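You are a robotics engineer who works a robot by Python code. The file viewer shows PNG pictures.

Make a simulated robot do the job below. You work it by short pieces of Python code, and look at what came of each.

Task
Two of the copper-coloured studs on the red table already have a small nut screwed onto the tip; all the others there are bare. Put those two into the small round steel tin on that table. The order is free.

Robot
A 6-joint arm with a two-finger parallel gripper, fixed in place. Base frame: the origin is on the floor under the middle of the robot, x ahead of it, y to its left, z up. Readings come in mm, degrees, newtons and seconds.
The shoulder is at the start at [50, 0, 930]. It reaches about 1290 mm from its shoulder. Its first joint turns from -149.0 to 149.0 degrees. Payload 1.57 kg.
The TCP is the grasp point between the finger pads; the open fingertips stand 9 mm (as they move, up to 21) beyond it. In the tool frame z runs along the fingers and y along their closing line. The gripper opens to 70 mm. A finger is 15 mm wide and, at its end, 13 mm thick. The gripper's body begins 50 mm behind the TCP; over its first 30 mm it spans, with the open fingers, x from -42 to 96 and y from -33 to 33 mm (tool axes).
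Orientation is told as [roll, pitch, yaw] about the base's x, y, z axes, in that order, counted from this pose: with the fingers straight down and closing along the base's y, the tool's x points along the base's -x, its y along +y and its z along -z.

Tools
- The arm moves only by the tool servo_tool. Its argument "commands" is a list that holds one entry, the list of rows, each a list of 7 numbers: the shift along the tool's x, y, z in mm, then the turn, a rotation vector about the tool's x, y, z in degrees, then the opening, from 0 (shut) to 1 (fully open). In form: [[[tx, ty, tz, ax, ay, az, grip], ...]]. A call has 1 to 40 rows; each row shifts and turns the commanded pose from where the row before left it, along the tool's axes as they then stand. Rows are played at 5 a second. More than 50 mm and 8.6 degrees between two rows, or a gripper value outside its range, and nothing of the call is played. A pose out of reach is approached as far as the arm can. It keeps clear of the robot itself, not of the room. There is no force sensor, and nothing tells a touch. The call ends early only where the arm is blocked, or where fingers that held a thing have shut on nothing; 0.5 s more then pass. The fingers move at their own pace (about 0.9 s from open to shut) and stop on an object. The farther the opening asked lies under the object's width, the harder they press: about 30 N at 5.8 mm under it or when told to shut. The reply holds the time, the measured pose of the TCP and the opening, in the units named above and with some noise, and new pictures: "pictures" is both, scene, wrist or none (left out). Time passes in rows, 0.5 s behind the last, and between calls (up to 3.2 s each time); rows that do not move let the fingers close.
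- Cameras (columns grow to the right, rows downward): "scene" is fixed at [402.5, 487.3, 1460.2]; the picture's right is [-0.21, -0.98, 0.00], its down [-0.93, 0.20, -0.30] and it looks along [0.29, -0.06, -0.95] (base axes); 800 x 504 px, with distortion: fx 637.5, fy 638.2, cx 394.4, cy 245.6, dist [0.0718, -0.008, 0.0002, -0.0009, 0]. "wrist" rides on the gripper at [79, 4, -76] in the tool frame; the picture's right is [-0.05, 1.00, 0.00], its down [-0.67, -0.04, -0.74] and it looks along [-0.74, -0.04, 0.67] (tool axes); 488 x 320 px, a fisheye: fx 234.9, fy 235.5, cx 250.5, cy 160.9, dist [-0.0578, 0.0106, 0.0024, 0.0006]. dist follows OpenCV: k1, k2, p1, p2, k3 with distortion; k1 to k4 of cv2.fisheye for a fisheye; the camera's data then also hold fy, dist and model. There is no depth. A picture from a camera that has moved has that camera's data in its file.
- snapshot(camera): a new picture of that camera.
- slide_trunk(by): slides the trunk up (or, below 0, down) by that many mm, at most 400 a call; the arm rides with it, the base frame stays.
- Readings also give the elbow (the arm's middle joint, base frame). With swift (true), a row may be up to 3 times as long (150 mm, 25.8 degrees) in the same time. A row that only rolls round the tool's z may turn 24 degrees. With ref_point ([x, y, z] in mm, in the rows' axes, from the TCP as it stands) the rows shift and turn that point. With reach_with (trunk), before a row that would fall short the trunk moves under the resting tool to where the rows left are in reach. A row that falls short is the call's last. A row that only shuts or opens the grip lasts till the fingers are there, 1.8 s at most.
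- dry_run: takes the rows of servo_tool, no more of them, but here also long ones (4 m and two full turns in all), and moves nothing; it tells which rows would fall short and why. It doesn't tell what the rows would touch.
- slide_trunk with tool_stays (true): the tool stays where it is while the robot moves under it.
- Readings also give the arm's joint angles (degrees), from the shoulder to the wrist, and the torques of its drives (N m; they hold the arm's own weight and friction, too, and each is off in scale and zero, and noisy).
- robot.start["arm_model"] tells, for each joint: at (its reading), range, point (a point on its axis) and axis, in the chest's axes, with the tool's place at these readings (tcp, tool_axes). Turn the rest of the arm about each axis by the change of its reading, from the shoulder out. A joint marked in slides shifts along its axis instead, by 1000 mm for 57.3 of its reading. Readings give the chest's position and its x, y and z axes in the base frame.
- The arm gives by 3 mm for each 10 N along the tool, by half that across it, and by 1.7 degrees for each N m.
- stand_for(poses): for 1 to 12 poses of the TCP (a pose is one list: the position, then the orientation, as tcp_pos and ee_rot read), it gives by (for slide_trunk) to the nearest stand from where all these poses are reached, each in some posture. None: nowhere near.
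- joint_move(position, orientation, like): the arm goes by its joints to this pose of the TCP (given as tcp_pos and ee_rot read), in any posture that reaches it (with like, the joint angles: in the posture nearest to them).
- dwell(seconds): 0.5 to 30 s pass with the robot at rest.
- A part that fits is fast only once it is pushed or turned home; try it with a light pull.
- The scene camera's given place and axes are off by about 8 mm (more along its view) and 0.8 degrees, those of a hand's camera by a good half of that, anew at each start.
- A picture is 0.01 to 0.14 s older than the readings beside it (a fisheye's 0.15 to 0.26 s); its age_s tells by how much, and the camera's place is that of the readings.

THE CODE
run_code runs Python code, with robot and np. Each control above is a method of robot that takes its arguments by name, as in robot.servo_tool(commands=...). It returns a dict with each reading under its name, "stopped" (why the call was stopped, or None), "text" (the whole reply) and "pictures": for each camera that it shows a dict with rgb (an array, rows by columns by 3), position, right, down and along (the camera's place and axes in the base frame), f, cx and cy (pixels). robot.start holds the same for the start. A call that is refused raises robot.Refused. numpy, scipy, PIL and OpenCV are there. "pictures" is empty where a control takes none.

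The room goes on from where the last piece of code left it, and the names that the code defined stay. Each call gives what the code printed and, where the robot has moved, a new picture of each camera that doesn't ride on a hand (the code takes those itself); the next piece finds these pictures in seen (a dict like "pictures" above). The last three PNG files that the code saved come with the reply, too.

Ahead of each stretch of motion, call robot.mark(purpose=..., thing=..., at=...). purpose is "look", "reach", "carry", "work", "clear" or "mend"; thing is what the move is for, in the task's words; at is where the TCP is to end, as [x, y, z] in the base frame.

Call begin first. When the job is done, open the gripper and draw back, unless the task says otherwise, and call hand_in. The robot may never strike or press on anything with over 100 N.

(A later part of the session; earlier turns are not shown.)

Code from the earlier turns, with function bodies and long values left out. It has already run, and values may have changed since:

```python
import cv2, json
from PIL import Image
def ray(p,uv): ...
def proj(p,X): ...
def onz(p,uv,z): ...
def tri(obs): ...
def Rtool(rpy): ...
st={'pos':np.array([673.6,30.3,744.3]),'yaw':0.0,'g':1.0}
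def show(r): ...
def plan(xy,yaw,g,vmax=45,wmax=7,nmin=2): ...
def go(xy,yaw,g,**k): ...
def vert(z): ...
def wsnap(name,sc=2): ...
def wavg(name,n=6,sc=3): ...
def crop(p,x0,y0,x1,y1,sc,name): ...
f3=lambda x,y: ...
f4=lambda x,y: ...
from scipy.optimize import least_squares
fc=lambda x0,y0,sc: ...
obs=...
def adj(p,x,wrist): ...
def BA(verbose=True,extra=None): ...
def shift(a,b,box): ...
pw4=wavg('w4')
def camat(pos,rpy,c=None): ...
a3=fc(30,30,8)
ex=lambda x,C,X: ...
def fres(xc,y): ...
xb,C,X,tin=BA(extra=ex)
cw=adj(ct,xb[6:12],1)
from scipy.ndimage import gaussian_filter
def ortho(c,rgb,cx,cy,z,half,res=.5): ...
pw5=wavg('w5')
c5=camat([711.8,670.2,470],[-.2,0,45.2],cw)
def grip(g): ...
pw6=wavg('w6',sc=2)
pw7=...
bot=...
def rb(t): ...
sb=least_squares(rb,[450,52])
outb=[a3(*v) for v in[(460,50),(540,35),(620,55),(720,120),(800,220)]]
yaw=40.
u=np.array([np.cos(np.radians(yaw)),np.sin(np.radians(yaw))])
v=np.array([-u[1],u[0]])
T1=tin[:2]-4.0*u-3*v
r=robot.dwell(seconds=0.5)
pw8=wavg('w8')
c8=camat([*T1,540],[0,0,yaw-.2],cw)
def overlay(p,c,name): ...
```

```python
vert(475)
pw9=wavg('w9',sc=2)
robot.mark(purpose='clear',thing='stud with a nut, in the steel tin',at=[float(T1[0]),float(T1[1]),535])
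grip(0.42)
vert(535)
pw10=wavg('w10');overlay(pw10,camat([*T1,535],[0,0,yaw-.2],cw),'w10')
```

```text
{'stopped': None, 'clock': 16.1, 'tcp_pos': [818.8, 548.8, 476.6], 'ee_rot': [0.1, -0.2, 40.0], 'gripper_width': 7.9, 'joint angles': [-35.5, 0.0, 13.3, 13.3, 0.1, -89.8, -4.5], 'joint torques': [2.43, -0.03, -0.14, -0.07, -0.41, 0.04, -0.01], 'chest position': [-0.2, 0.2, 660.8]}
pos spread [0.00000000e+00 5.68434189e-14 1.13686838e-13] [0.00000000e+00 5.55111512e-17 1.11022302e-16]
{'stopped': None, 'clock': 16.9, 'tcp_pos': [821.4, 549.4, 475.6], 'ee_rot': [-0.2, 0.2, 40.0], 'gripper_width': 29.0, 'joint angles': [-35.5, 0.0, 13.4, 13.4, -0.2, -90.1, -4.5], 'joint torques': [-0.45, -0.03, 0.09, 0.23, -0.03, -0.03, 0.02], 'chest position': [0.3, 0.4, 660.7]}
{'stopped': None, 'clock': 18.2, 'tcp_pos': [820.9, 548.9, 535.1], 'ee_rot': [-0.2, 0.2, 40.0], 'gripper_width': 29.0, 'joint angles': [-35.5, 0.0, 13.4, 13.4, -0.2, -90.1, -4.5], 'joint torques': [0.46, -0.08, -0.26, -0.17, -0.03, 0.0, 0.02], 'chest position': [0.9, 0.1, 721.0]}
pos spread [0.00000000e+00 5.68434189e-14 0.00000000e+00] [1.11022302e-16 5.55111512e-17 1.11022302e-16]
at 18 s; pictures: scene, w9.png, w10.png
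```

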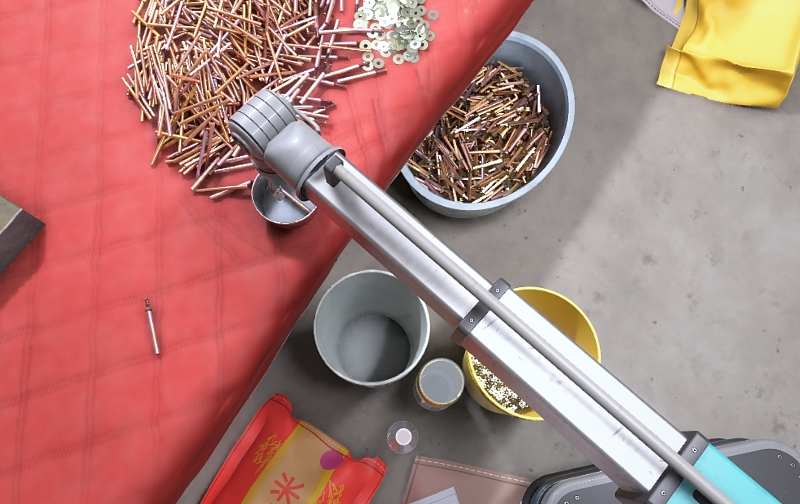

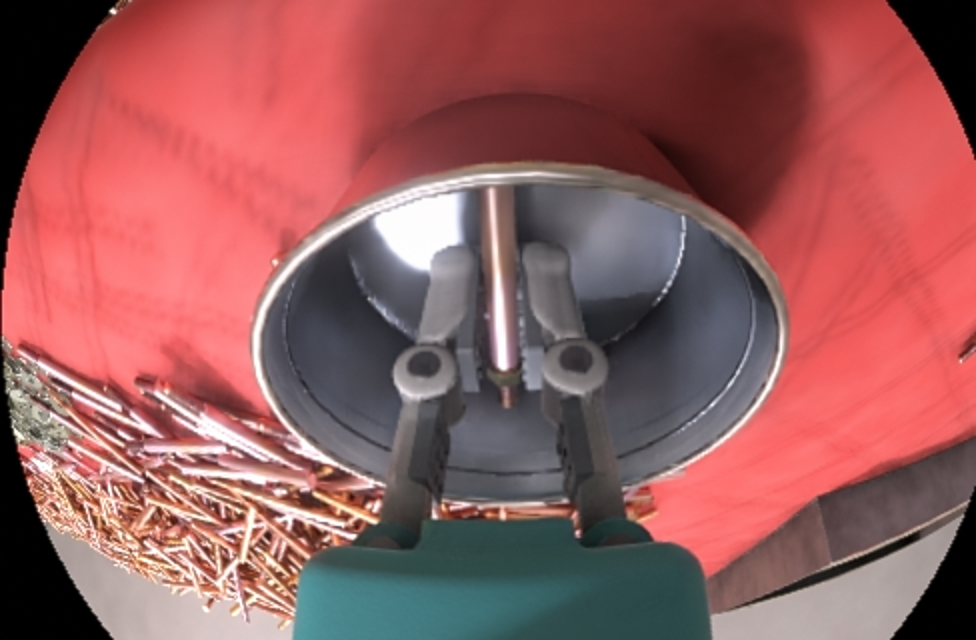

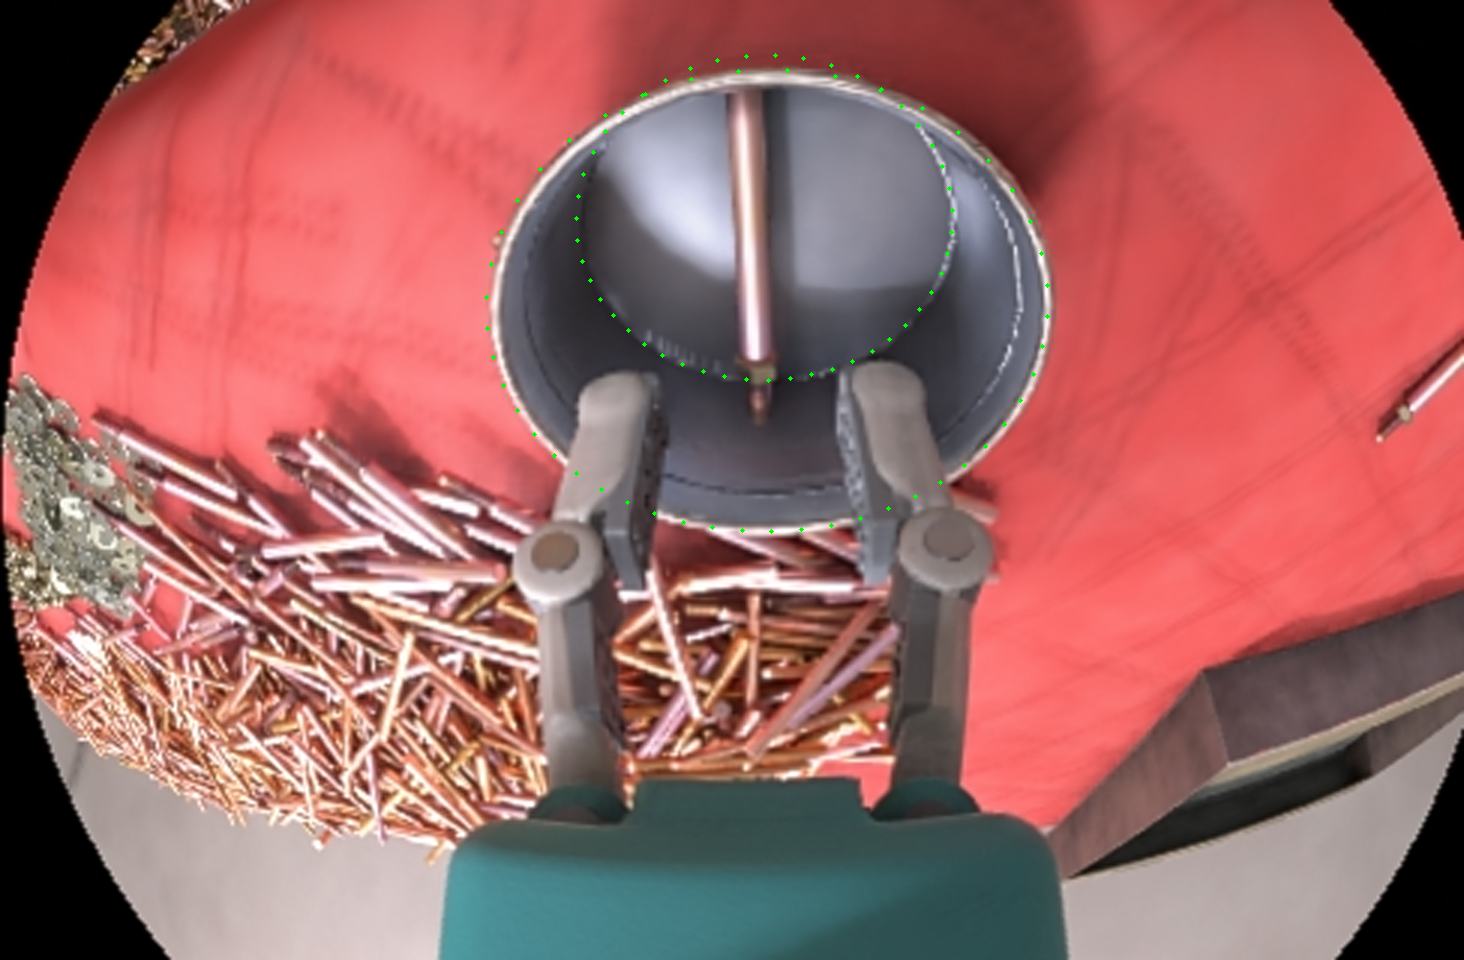

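```python
c10=camat([*T1,535],[0,0,yaw-.2],cw)
for z in(452,458,464,470):
    P=onz(c10,f3(760,418),z)[:2]-tin[:2];print(z,P@u,P@v)
cB=(X['Btip']+X['Bend'])/2;uB=np.array([np.cos(np.radians(4.9)),np.sin(np.radians(4.9))]);G2=cB[:2]-3*uB
robot.mark(purpose='reach',thing='second stud with a nut',at=[float(G2[0]),float(G2[1]),470])
go(G2,5.1,0.42)
r=robot.dwell(seconds=0.5);st['r']=r;show(r)
pw11=wavg('w11');c11=camat([*G2,535],[0,0,4.9],cw)
for n in X:
    if n[0]=='B':print(n,(proj(c11,X[n])*3+1.5).round(1))
print(G2,(proj(c11,[*G2,452])*3+1.5))
sc_=robot.snapshot(camera='scene')['pictures']['scene'];crop(sc_,236,142,336,242,8,'c1')
```

```text
452 57.868854841934514 -4.324763303374651
458 52.34861161614146 -4.099974713605427
464 46.828368390348324 -3.875186123836132
470 41.308125164555186 -3.65039753406684
{'stopped': None, 'clock': 20.5, 'tcp_pos': [656.2, 797.6, 536.2], 'ee_rot': [-0.3, 0.2, 5.2], 'gripper_width': 29.0, 'joint angles': [-52.8, 0.0, 15.0, 15.0, 0.1, -90.3, 47.5], 'joint torques': [-1.15, -0.03, 0.17, 0.34, 0.13, -0.02, 0.04], 'chest position': [0.9, 0.0, 721.0]}
{'stopped': None, 'clock': 21.0, 'tcp_pos': [656.2, 797.7, 536.2], 'ee_rot': [-0.2, 0.3, 5.3], 'gripper_width': 29.0, 'joint angles': [-52.8, 0.0, 15.0, 15.0, 0.1, -90.2, 47.5], 'joint torques': [0.45, -0.01, -0.15, -0.04, 0.02, 0.03, 0.0], 'chest position': [0.9, 0.1, 721.0]}
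pos spread [0.00000000e+00 0.00000000e+00 1.13686838e-13] [0.00000000e+00 0.00000000e+00 1.11022302e-16]
Btip [761.8 387.1]
Bend [740.9  62.5]
Bnut [760.2 335.8]
[657.67180401 798.45713519] [752.07756045 228.79924422]
at 21 s; pictures: scene, w11.png, c1.png
```

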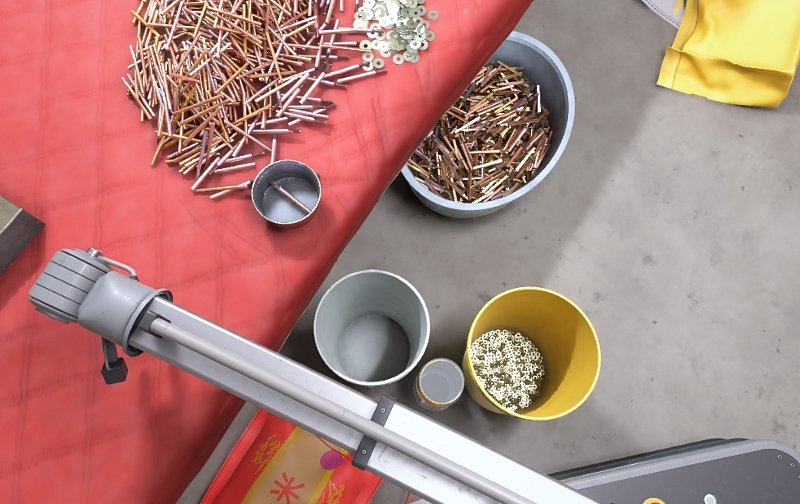

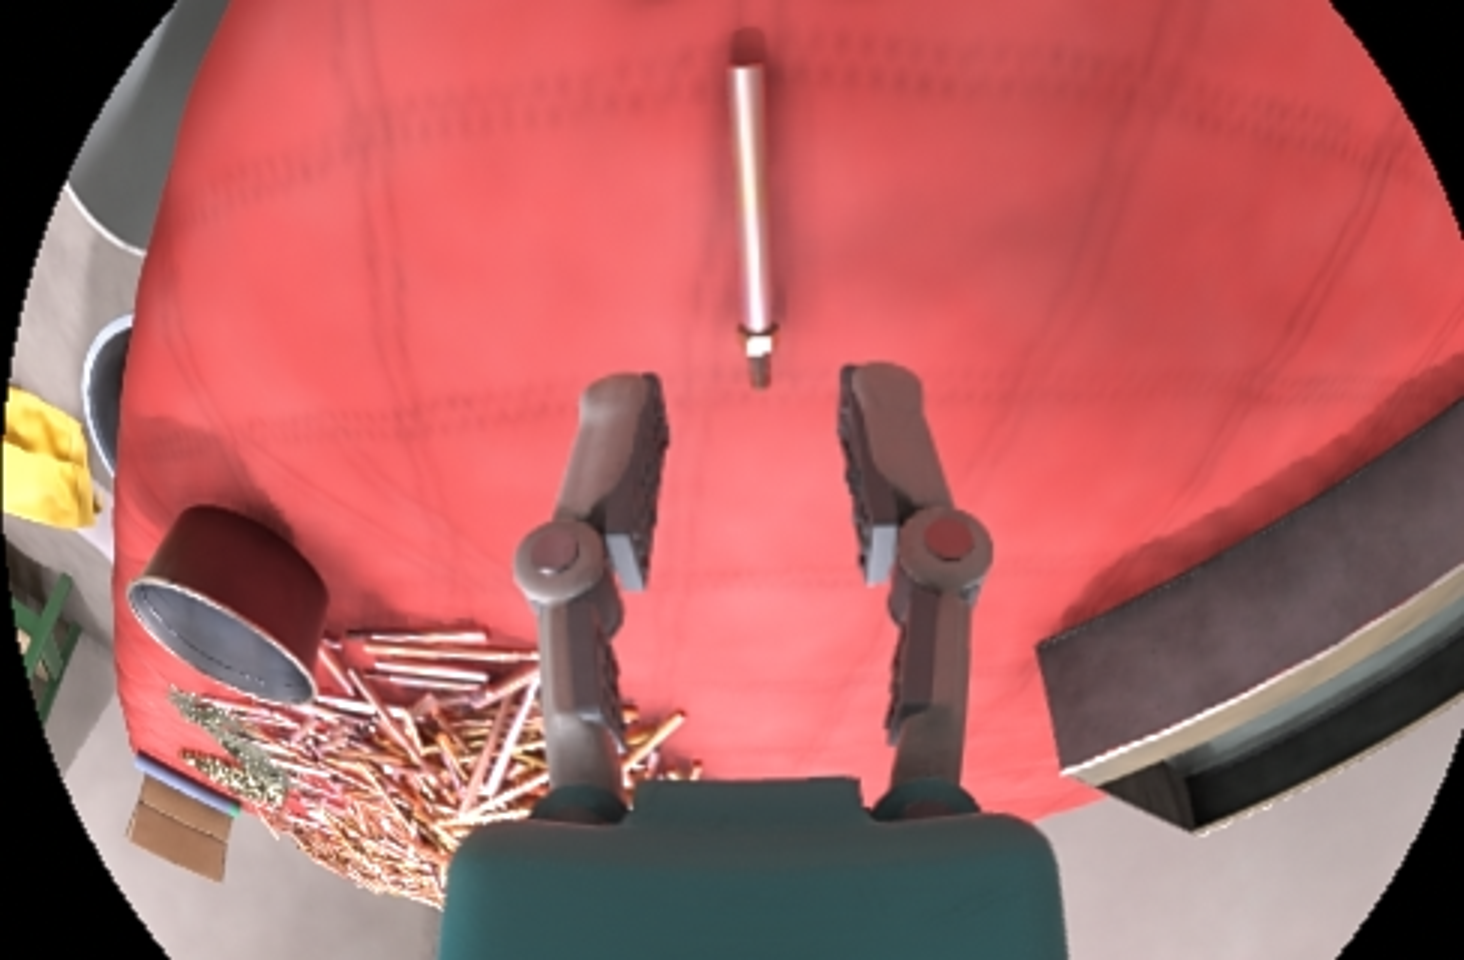

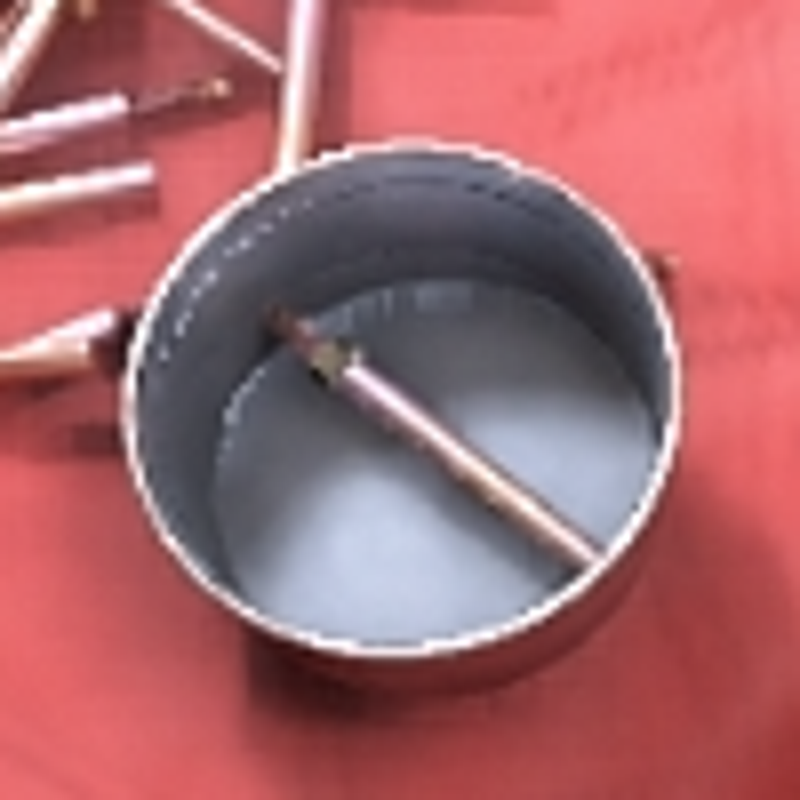

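```python
vert(469.5)
pw12=wavg('w12',sc=2)
r=grip(0)
if r['gripper_width']>3:
    robot.mark(purpose='carry',thing='second stud with a nut, to the steel tin',at=[815,558,488])
    vert(535)
pw13=wavg('w13')
```

```text
{'stopped': None, 'clock': 22.3, 'tcp_pos': [656.7, 798.3, 470.5], 'ee_rot': [0.0, 0.2, 5.5], 'gripper_width': 29.0, 'joint angles': [-52.8, 0.0, 15.0, 15.0, 0.1, -90.2, 47.4], 'joint torques': [-0.32, -0.01, -0.44, -0.37, 0.06, -0.04, 0.03], 'chest position': [0.2, 0.1, 657.1]}
pos spread [1.13686838e-13 0.00000000e+00 1.13686838e-13] [0.00000000e+00 3.46944695e-18 0.00000000e+00]
{'stopped': None, 'clock': 23.2, 'tcp_pos': [656.4, 797.8, 471.0], 'ee_rot': [0.0, 0.1, 5.5], 'gripper_width': 8.0, 'joint angles': [-52.8, 0.0, 15.0, 15.0, 0.1, -90.1, 47.5], 'joint torques': [-0.44, -0.06, 0.21, 0.28, 0.14, 0.01, 0.02], 'chest position': [-0.2, -0.3, 656.7]}
{'stopped': None, 'clock': 24.6, 'tcp_pos': [656.5, 798.2, 533.9], 'ee_rot': [0.0, 0.2, 5.5], 'gripper_width': 6.8, 'joint angles': [-52.8, 0.0, 15.0, 15.0, 0.1, -90.1, 47.4], 'joint torques': [-0.09, -0.04, 0.19, 0.32, 0.02, 0.04, 0.03], 'chest position': [-0.8, -0.3, 720.3]}
pos spread [0.2608746  0.70808819 0.186339  ] [7.45355993e-05 4.09945796e-04 1.11803399e-04]
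at 25 s; pictures: scene, w12.png, w13.png
```

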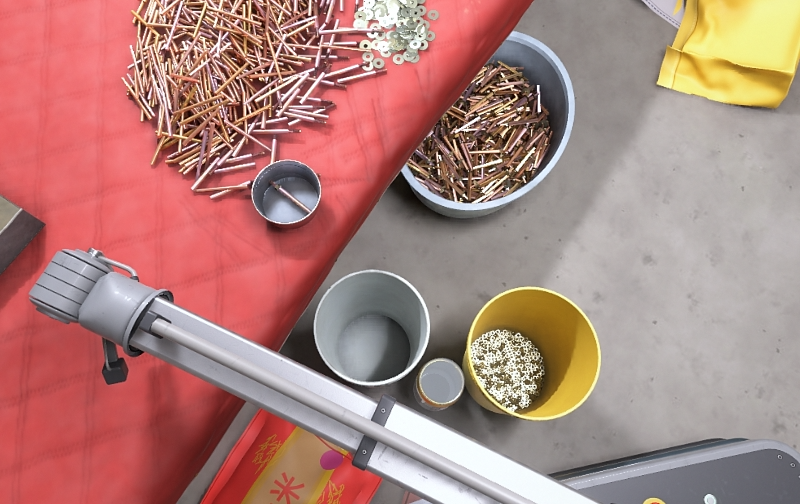

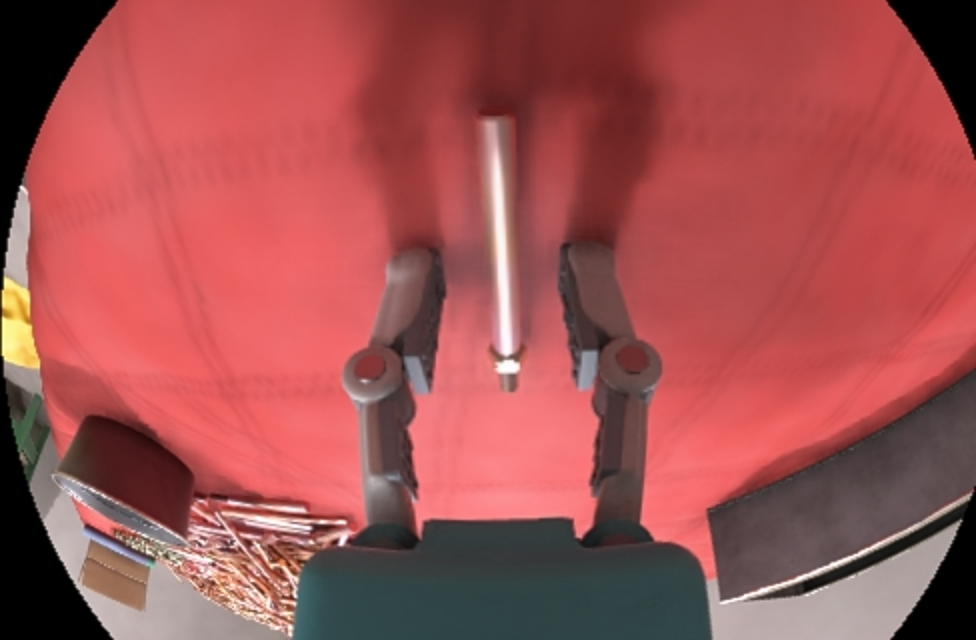

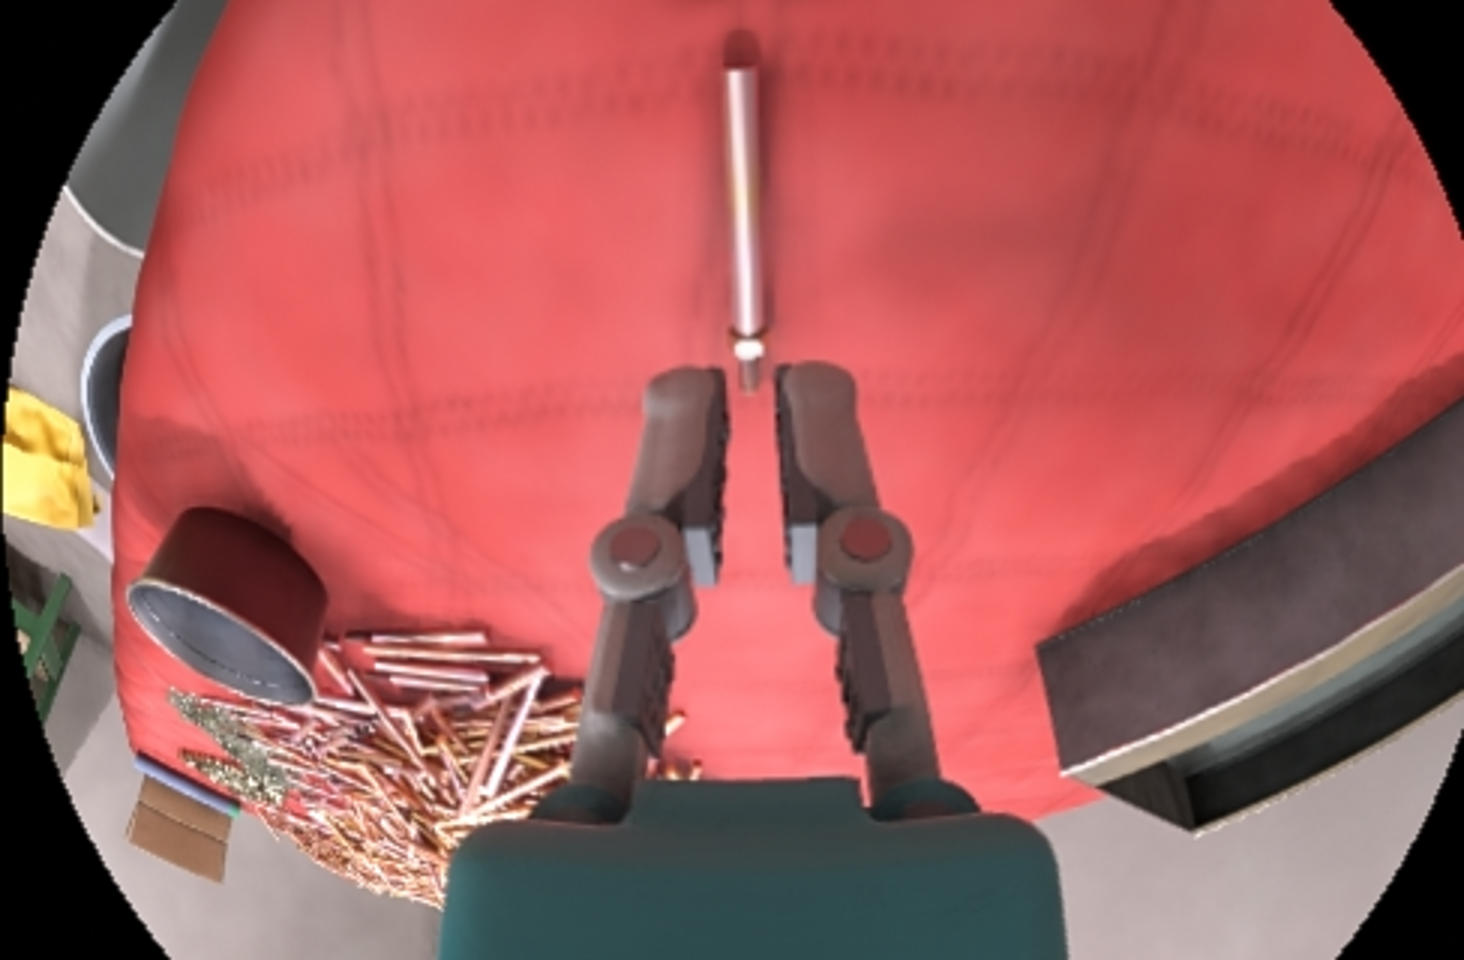

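```python
pw14=wavg('w14')
a=np.hstack([q['rgb'][45:205,200:300] for q in(pw5,pw12,pw6)])
Image.fromarray(a).resize((1500,800),Image.BICUBIC).save('cmp.png')
c12=camat([*G2,469.5],[0,0,4.9],cw)
def planez(ca,pa,cb,pb,pxs):
  for px in pxs:
    P=onz(cb,px,448);sc=[];zs=np.arange(438,458,.25)
    for z in zs:
        a=ortho(ca,pa['rgb'],P[0],P[1],z,16).mean(2);b=ortho(cb,pb['rgb'],P[0],P[1],z,16).mean(2)
        a=(gaussian_filter(a,1.5)-gaussian_filter(a,5))[8:-8,8:-8];b=(gaussian_filter(b,1.7)-gaussian_filter(b,5))[8:-8,8:-8]
        sc.append(np.corrcoef(a.ravel(),b.ravel())[0,1])
    print(px,P.round(),zs[np.argmax(sc)],round(max(sc),2))
planez(c11,pw11,c12,pw12,[(130,150),(130,185),(355,180),(375,140),(400,190),(90,170),(410,85),(110,70)])
print()
planez(camat([711.8,670.2,514.5],[-.2,0,45.2],cw),pw4,c5,pw5,[(105,85),(150,105),(135,125),(350,205),(425,110),(410,230)])
f2=lambda x,y:(x/2-.5,y/2-.5)
print(tri([(c11,f3(759,345)),(c12,f2(508,367))]),tri([(camat([711.8,670.2,514.5],[-.2,0,45.2],cw),obs['Anut']['w4']),(c5,fc(160,50,6)(552,808))]))
```

```text
pos spread [1.13686838e-13 0.00000000e+00 0.00000000e+00] [0.00000000e+00 3.46944695e-18 0.00000000e+00]
(130, 150) [672. 726. 448.] 445.25 0.65
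(130, 185) [709. 711. 448.] 444.75 0.96
(355, 180) [698. 872. 448.] 446.0 0.95
(375, 140) [660. 871. 448.] 446.75 0.51
(400, 190) [713. 925. 448.] 446.5 0.86
(90, 170) [693. 680. 448.] 445.75 0.98
(410, 85) [620. 879. 448.] 445.0 0.95
(110, 70) [618. 731. 448.] 445.0 0.97

(105, 85) [736. 594. 448.] 444.25 0.98
(150, 105) [732. 621. 448.] 445.25 0.96
(135, 125) [749. 620. 448.] 445.5 0.97
(350, 205) [714. 782. 448.] 445.25 0.95
(425, 110) [628. 731. 448.] 446.75 0.96
(410, 230) [690. 925. 448.] 448.25 0.67
(array([689.29019319, 801.21205134, 456.77452052]), [np.float64(0.013496456873085061), np.float64(0.013496456872804869)]) (array([736.35145294, 693.03567845, 456.76549185]), [np.float64(0.09327601011146051), np.float64(0.09327601011167158)])
at 25 s; pictures: w14.png, cmp.png
```

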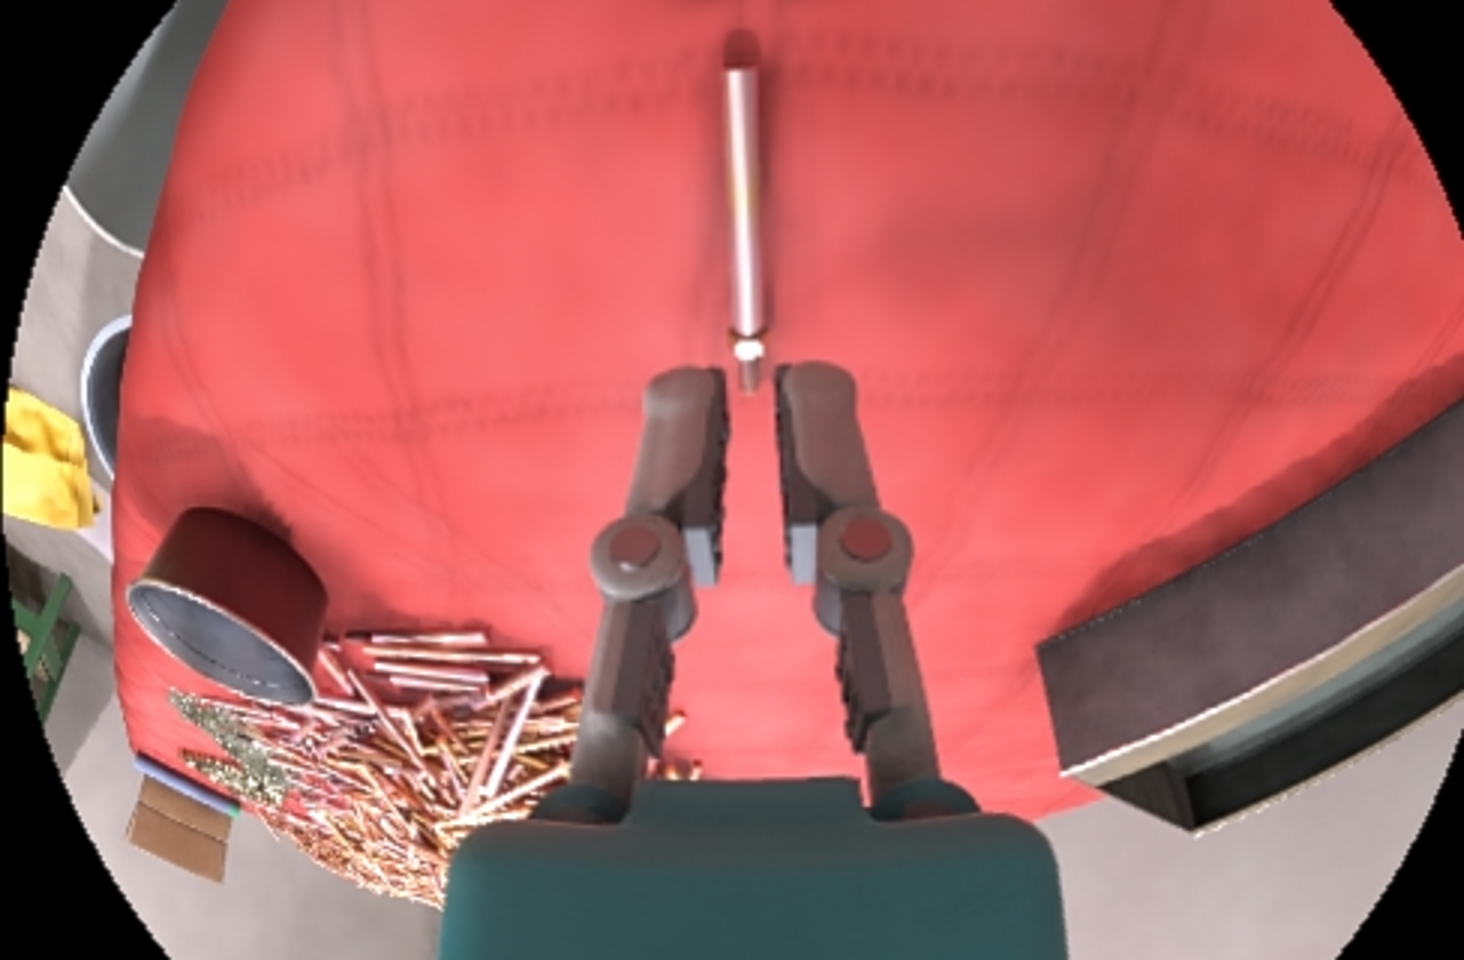

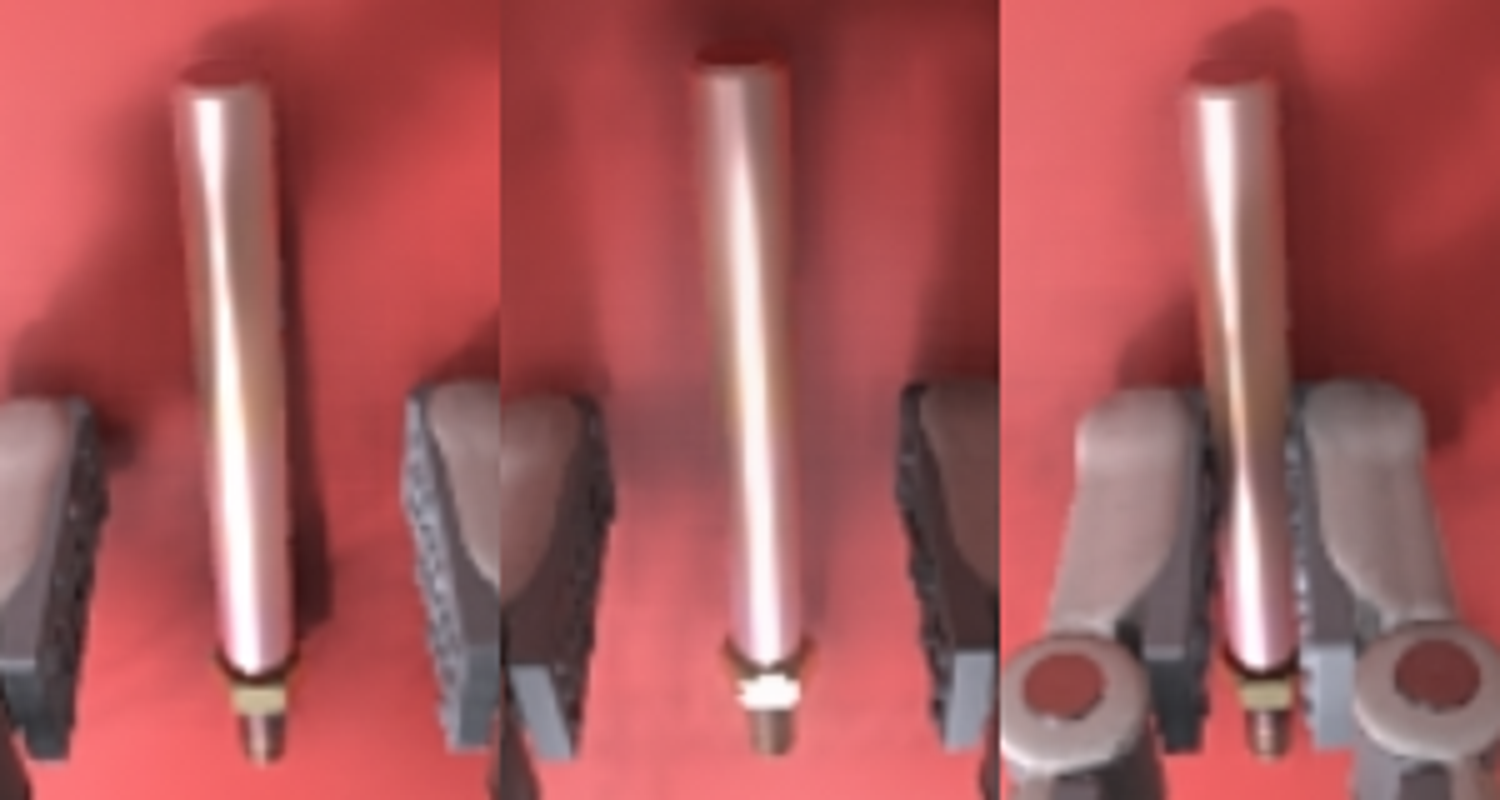

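```python
r=robot.dwell(seconds=0.5);show(r);st['r']=r;print(r['text'])
pw15=wavg('w15',sc=2)
a=np.hstack([q['rgb'][105:265,190:310] for q in(pw7,pw14,pw15)])
Image.fromarray(a).resize((1800,800),Image.BICUBIC).save('cmp.png')
```

```text
{'stopped': None, 'clock': 25.2, 'tcp_pos': [656.5, 798.8, 535.2], 'ee_rot': [0.0, 0.2, 5.5], 'gripper_width': 0.0, 'joint angles': [-52.8, 0.0, 15.0, 15.0, 0.1, -90.1, 47.4], 'joint torques': [-0.02, -0.03, 0.15, -0.24, 0.02, 0.0, 0.02], 'chest position': [-0.6, 0.1, 720.9]}
clock: 25.2
tcp_pos: [656.5, 798.8, 535.2]
ee_rot: [0.0, 0.2, 5.5]
gripper_width: 0.0
joint angles: [-52.8, 0.0, 15.0, 15.0, 0.1, -90.1, 47.4]
joint torques: [-0.02, -0.03, 0.15, -0.24, 0.02, 0.0, 0.02]
elbow: [595.1, 718.4, 721.9]
trunk travel left (down, up): [-216.0, 754.0]
chest position: [-0.6, 0.1, 720.9]
chest axes: [[1.0, 0.0, -0.0001], [0.0, 1.0, -0.0001], [0.0001, 0.0001, 1.0]]
pos spread [1.13686838e-13 0.00000000e+00 0.00000000e+00] [0.00000000e+00 0.00000000e+00 1.11022302e-16]
at 25 s; pictures: scene, w15.png, cmp.png
```

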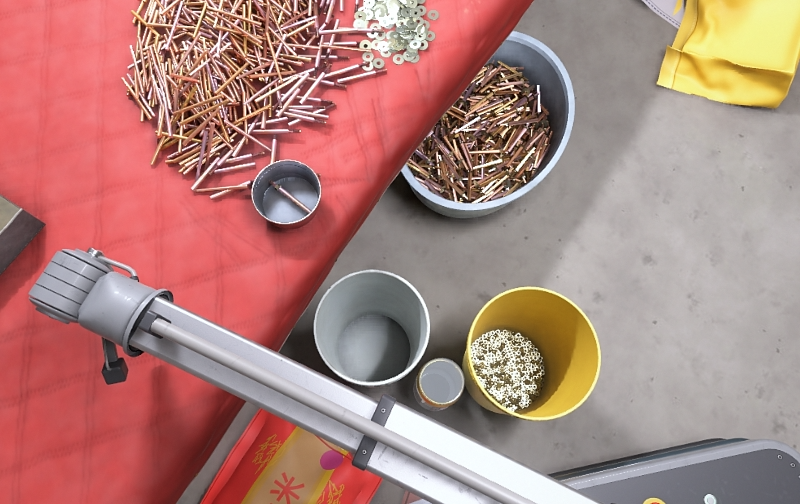

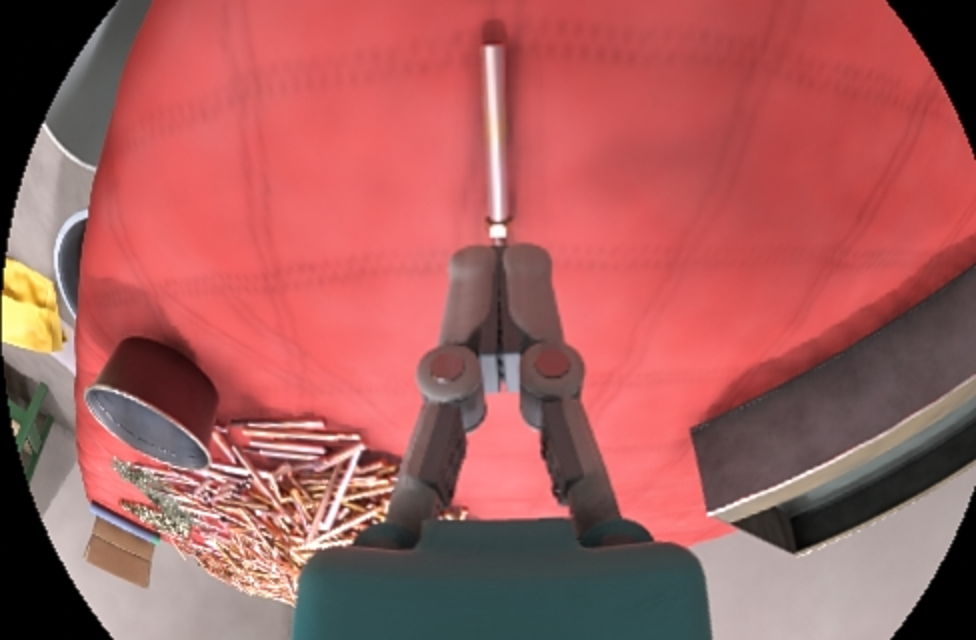

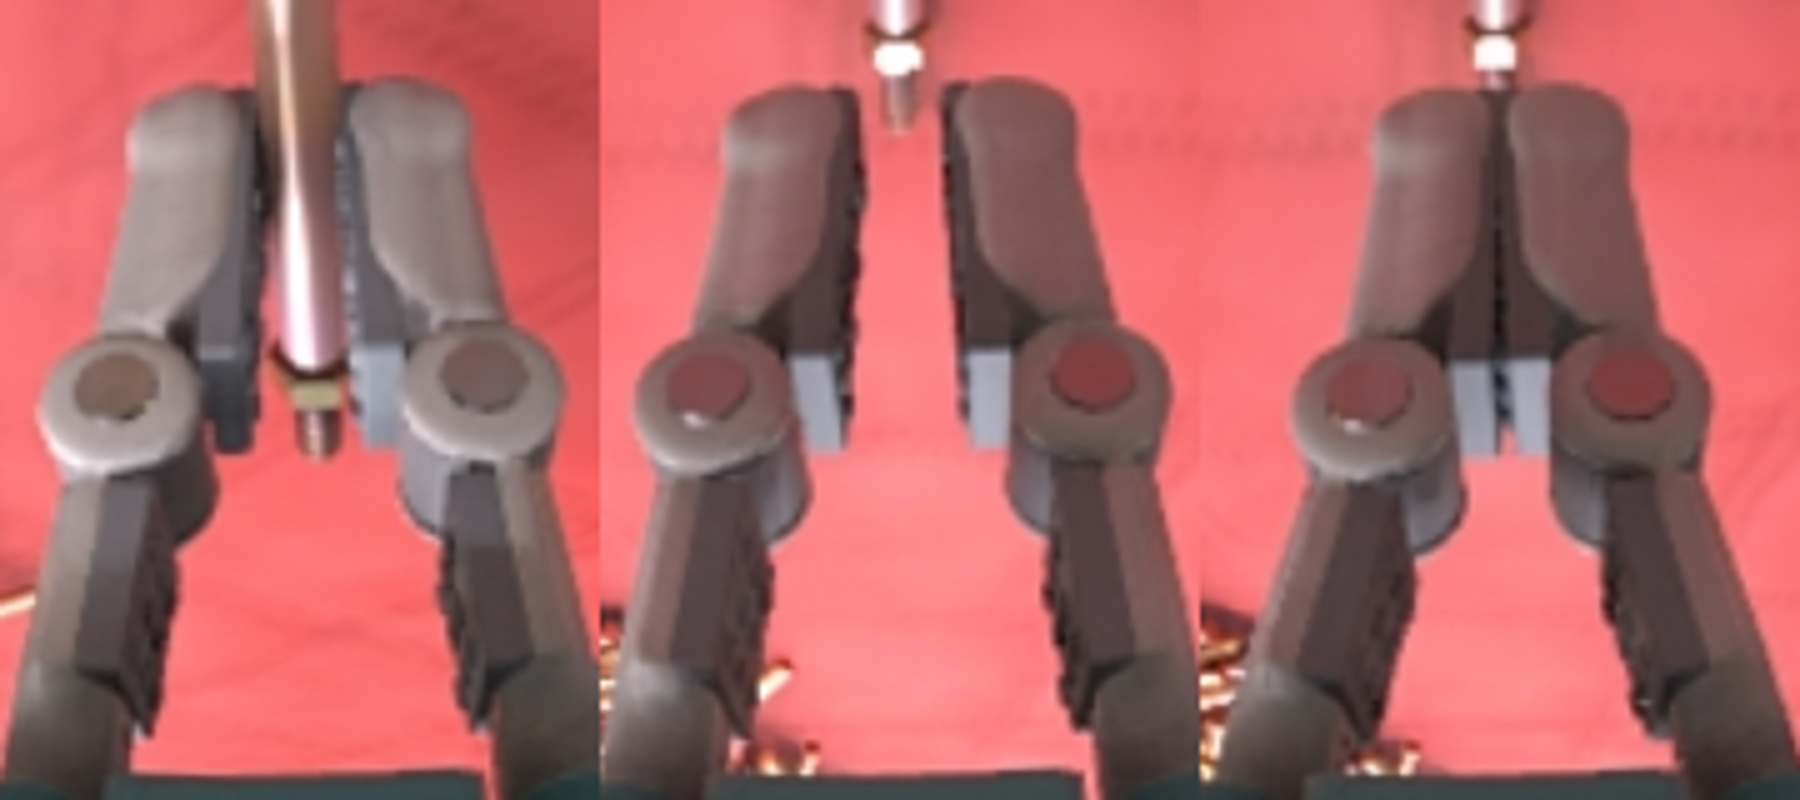

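```python
robot.mark(purpose='mend',thing='second stud with a nut',at=[float(G2[0]),float(G2[1]),467.5])
grip(0.4)
vert(467.5)
r=robot.servo_tool(commands=[[[0,0,0,0,0,0,0]]*3]);show(r);st['g']=0;st['r']=r
pw16=wavg('w16',sc=2)
a=np.hstack([q['rgb'][45:265,190:310] for q in(pw7,pw16)])
Image.fromarray(a).resize((1200,1100),Image.BICUBIC).save('cmp.png')
```

```text
{'stopped': None, 'clock': 26.2, 'tcp_pos': [656.5, 798.8, 535.2], 'ee_rot': [0.0, 0.2, 5.5], 'gripper_width': 28.0, 'joint angles': [-52.8, 0.0, 15.0, 15.0, 0.1, -90.1, 47.4], 'joint torques': [0.09, -0.03, -0.24, 0.4, 0.02, 0.01, 0.03], 'chest position': [-0.6, 0.1, 720.9]}
{'stopped': None, 'clock': 27.8, 'tcp_pos': [657.0, 798.0, 469.9], 'ee_rot': [-0.1, 0.0, 5.3], 'gripper_width': 27.0, 'joint angles': [-52.8, 0.0, 15.0, 15.0, -0.2, -90.1, 47.5], 'joint torques': [0.1, -0.06, -2.61, -2.89, -0.19, -0.48, 0.04], 'chest position': [-0.4, -0.8, 653.9]}
{'stopped': None, 'clock': 33.4, 'tcp_pos': [656.4, 797.5, 470.5], 'ee_rot': [0.1, -0.2, 5.3], 'gripper_width': 8.0, 'joint angles': [-52.8, 0.0, 15.0, 15.0, -0.1, -90.0, 47.5], 'joint torques': [-0.9, -0.04, -0.62, -0.58, 0.14, -0.05, 0.02], 'chest position': [-0.5, -1.0, 653.7]}
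pos spread [1.13686838e-13 0.00000000e+00 0.00000000e+00] [1.11022302e-16 0.00000000e+00 0.00000000e+00]
at 33 s; pictures: scene, w16.png, cmp.png
```

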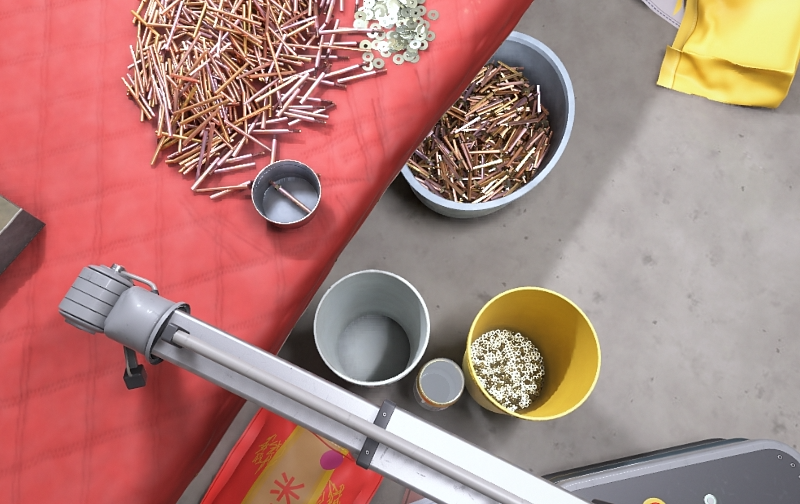

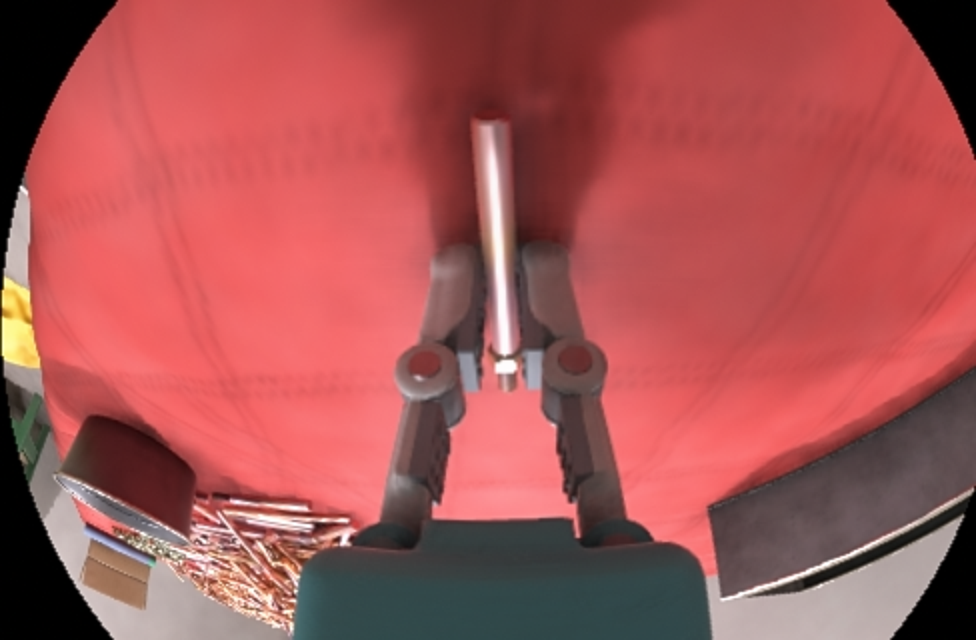

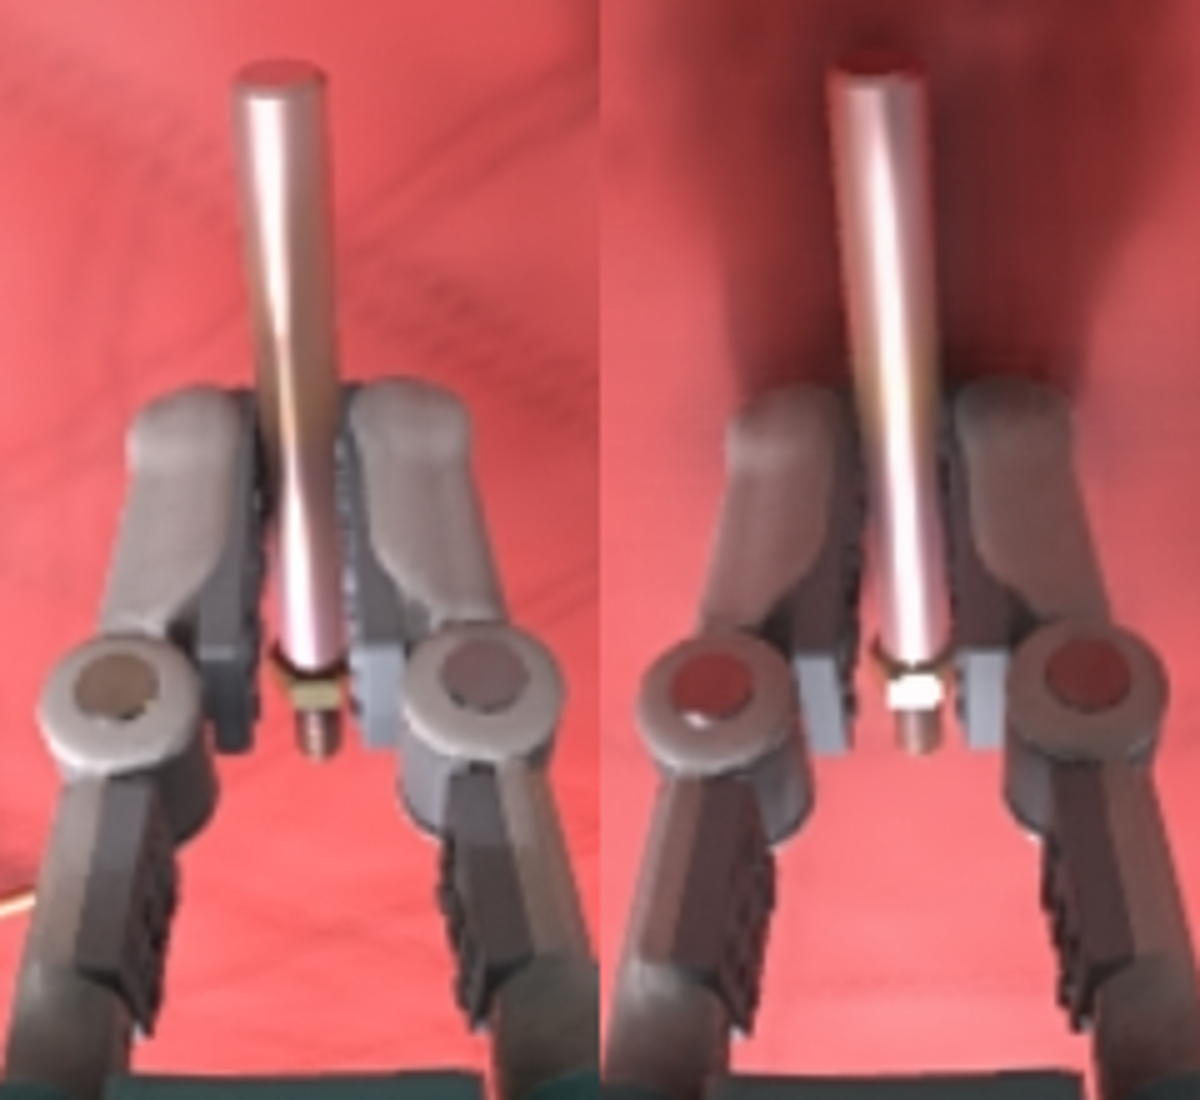

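```python
robot.mark(purpose='mend',thing='second stud with a nut',at=[float(G2[0]),float(G2[1]),471.5])
r=vert(471.5);print(r['text'][:300])
r=grip(0);print(r['text'][:300])
pw17=wavg('w17',sc=2)
a=np.hstack([q['rgb'][45:265,190:310] for q in(pw7,pw16,pw17)])
Image.fromarray(a).resize((1800,1100),Image.BICUBIC).save('cmp.png')
```

```text
{'stopped': None, 'clock': 34.0, 'tcp_pos': [655.4, 798.6, 470.7], 'ee_rot': [0.0, -0.1, 5.3], 'gripper_width': 8.0, 'joint angles': [-52.8, 0.0, 15.0, 15.0, -0.1, -89.9, 47.5], 'joint torques': [-0.65, -0.04, 0.18, 0.32, 0.03, 0.1, 0.04], 'chest position': [-0.2, -1.0, 657.0]}
clock: 34.0
tcp_pos: [655.4, 798.6, 470.7]
ee_rot: [0.0, -0.1, 5.3]
gripper_width: 8.0
joint angles: [-52.8, 0.0, 15.0, 15.0, -0.1, -89.9, 47.5]
joint torques: [-0.65, -0.04, 0.18, 0.32, 0.03, 0.1, 0.04]
elbow: [597.3, 716.9, 658.1]
trunk travel left (down, up): [-153.0, 817.0]
chest position: [-0.2
{'stopped': None, 'clock': 34.3, 'tcp_pos': [655.4, 798.7, 470.9], 'ee_rot': [0.0, -0.1, 5.3], 'gripper_width': 8.0, 'joint angles': [-52.8, 0.0, 15.0, 15.0, -0.1, -89.9, 47.5], 'joint torques': [-0.23, -0.04, -0.39, -0.36, 0.02, 0.07, 0.02], 'chest position': [-0.2, -1.0, 657.2]}
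clock: 34.3
tcp_pos: [655.4, 798.7, 470.9]
ee_rot: [0.0, -0.1, 5.3]
gripper_width: 8.0
joint angles: [-52.8, 0.0, 15.0, 15.0, -0.1, -89.9, 47.5]
joint torques: [-0.23, -0.04, -0.39, -0.36, 0.02, 0.07, 0.02]
elbow: [597.3, 716.9, 658.1]
joints allow a turn about the tool's z of: [120.0, -220.0]
trunk
pos spread [0.00000000e+00 0.00000000e+00 1.13686838e-13] [0.00000000e+00 3.46944695e-18 0.00000000e+00]
at 34 s; pictures: scene, w17.png, cmp.png
```

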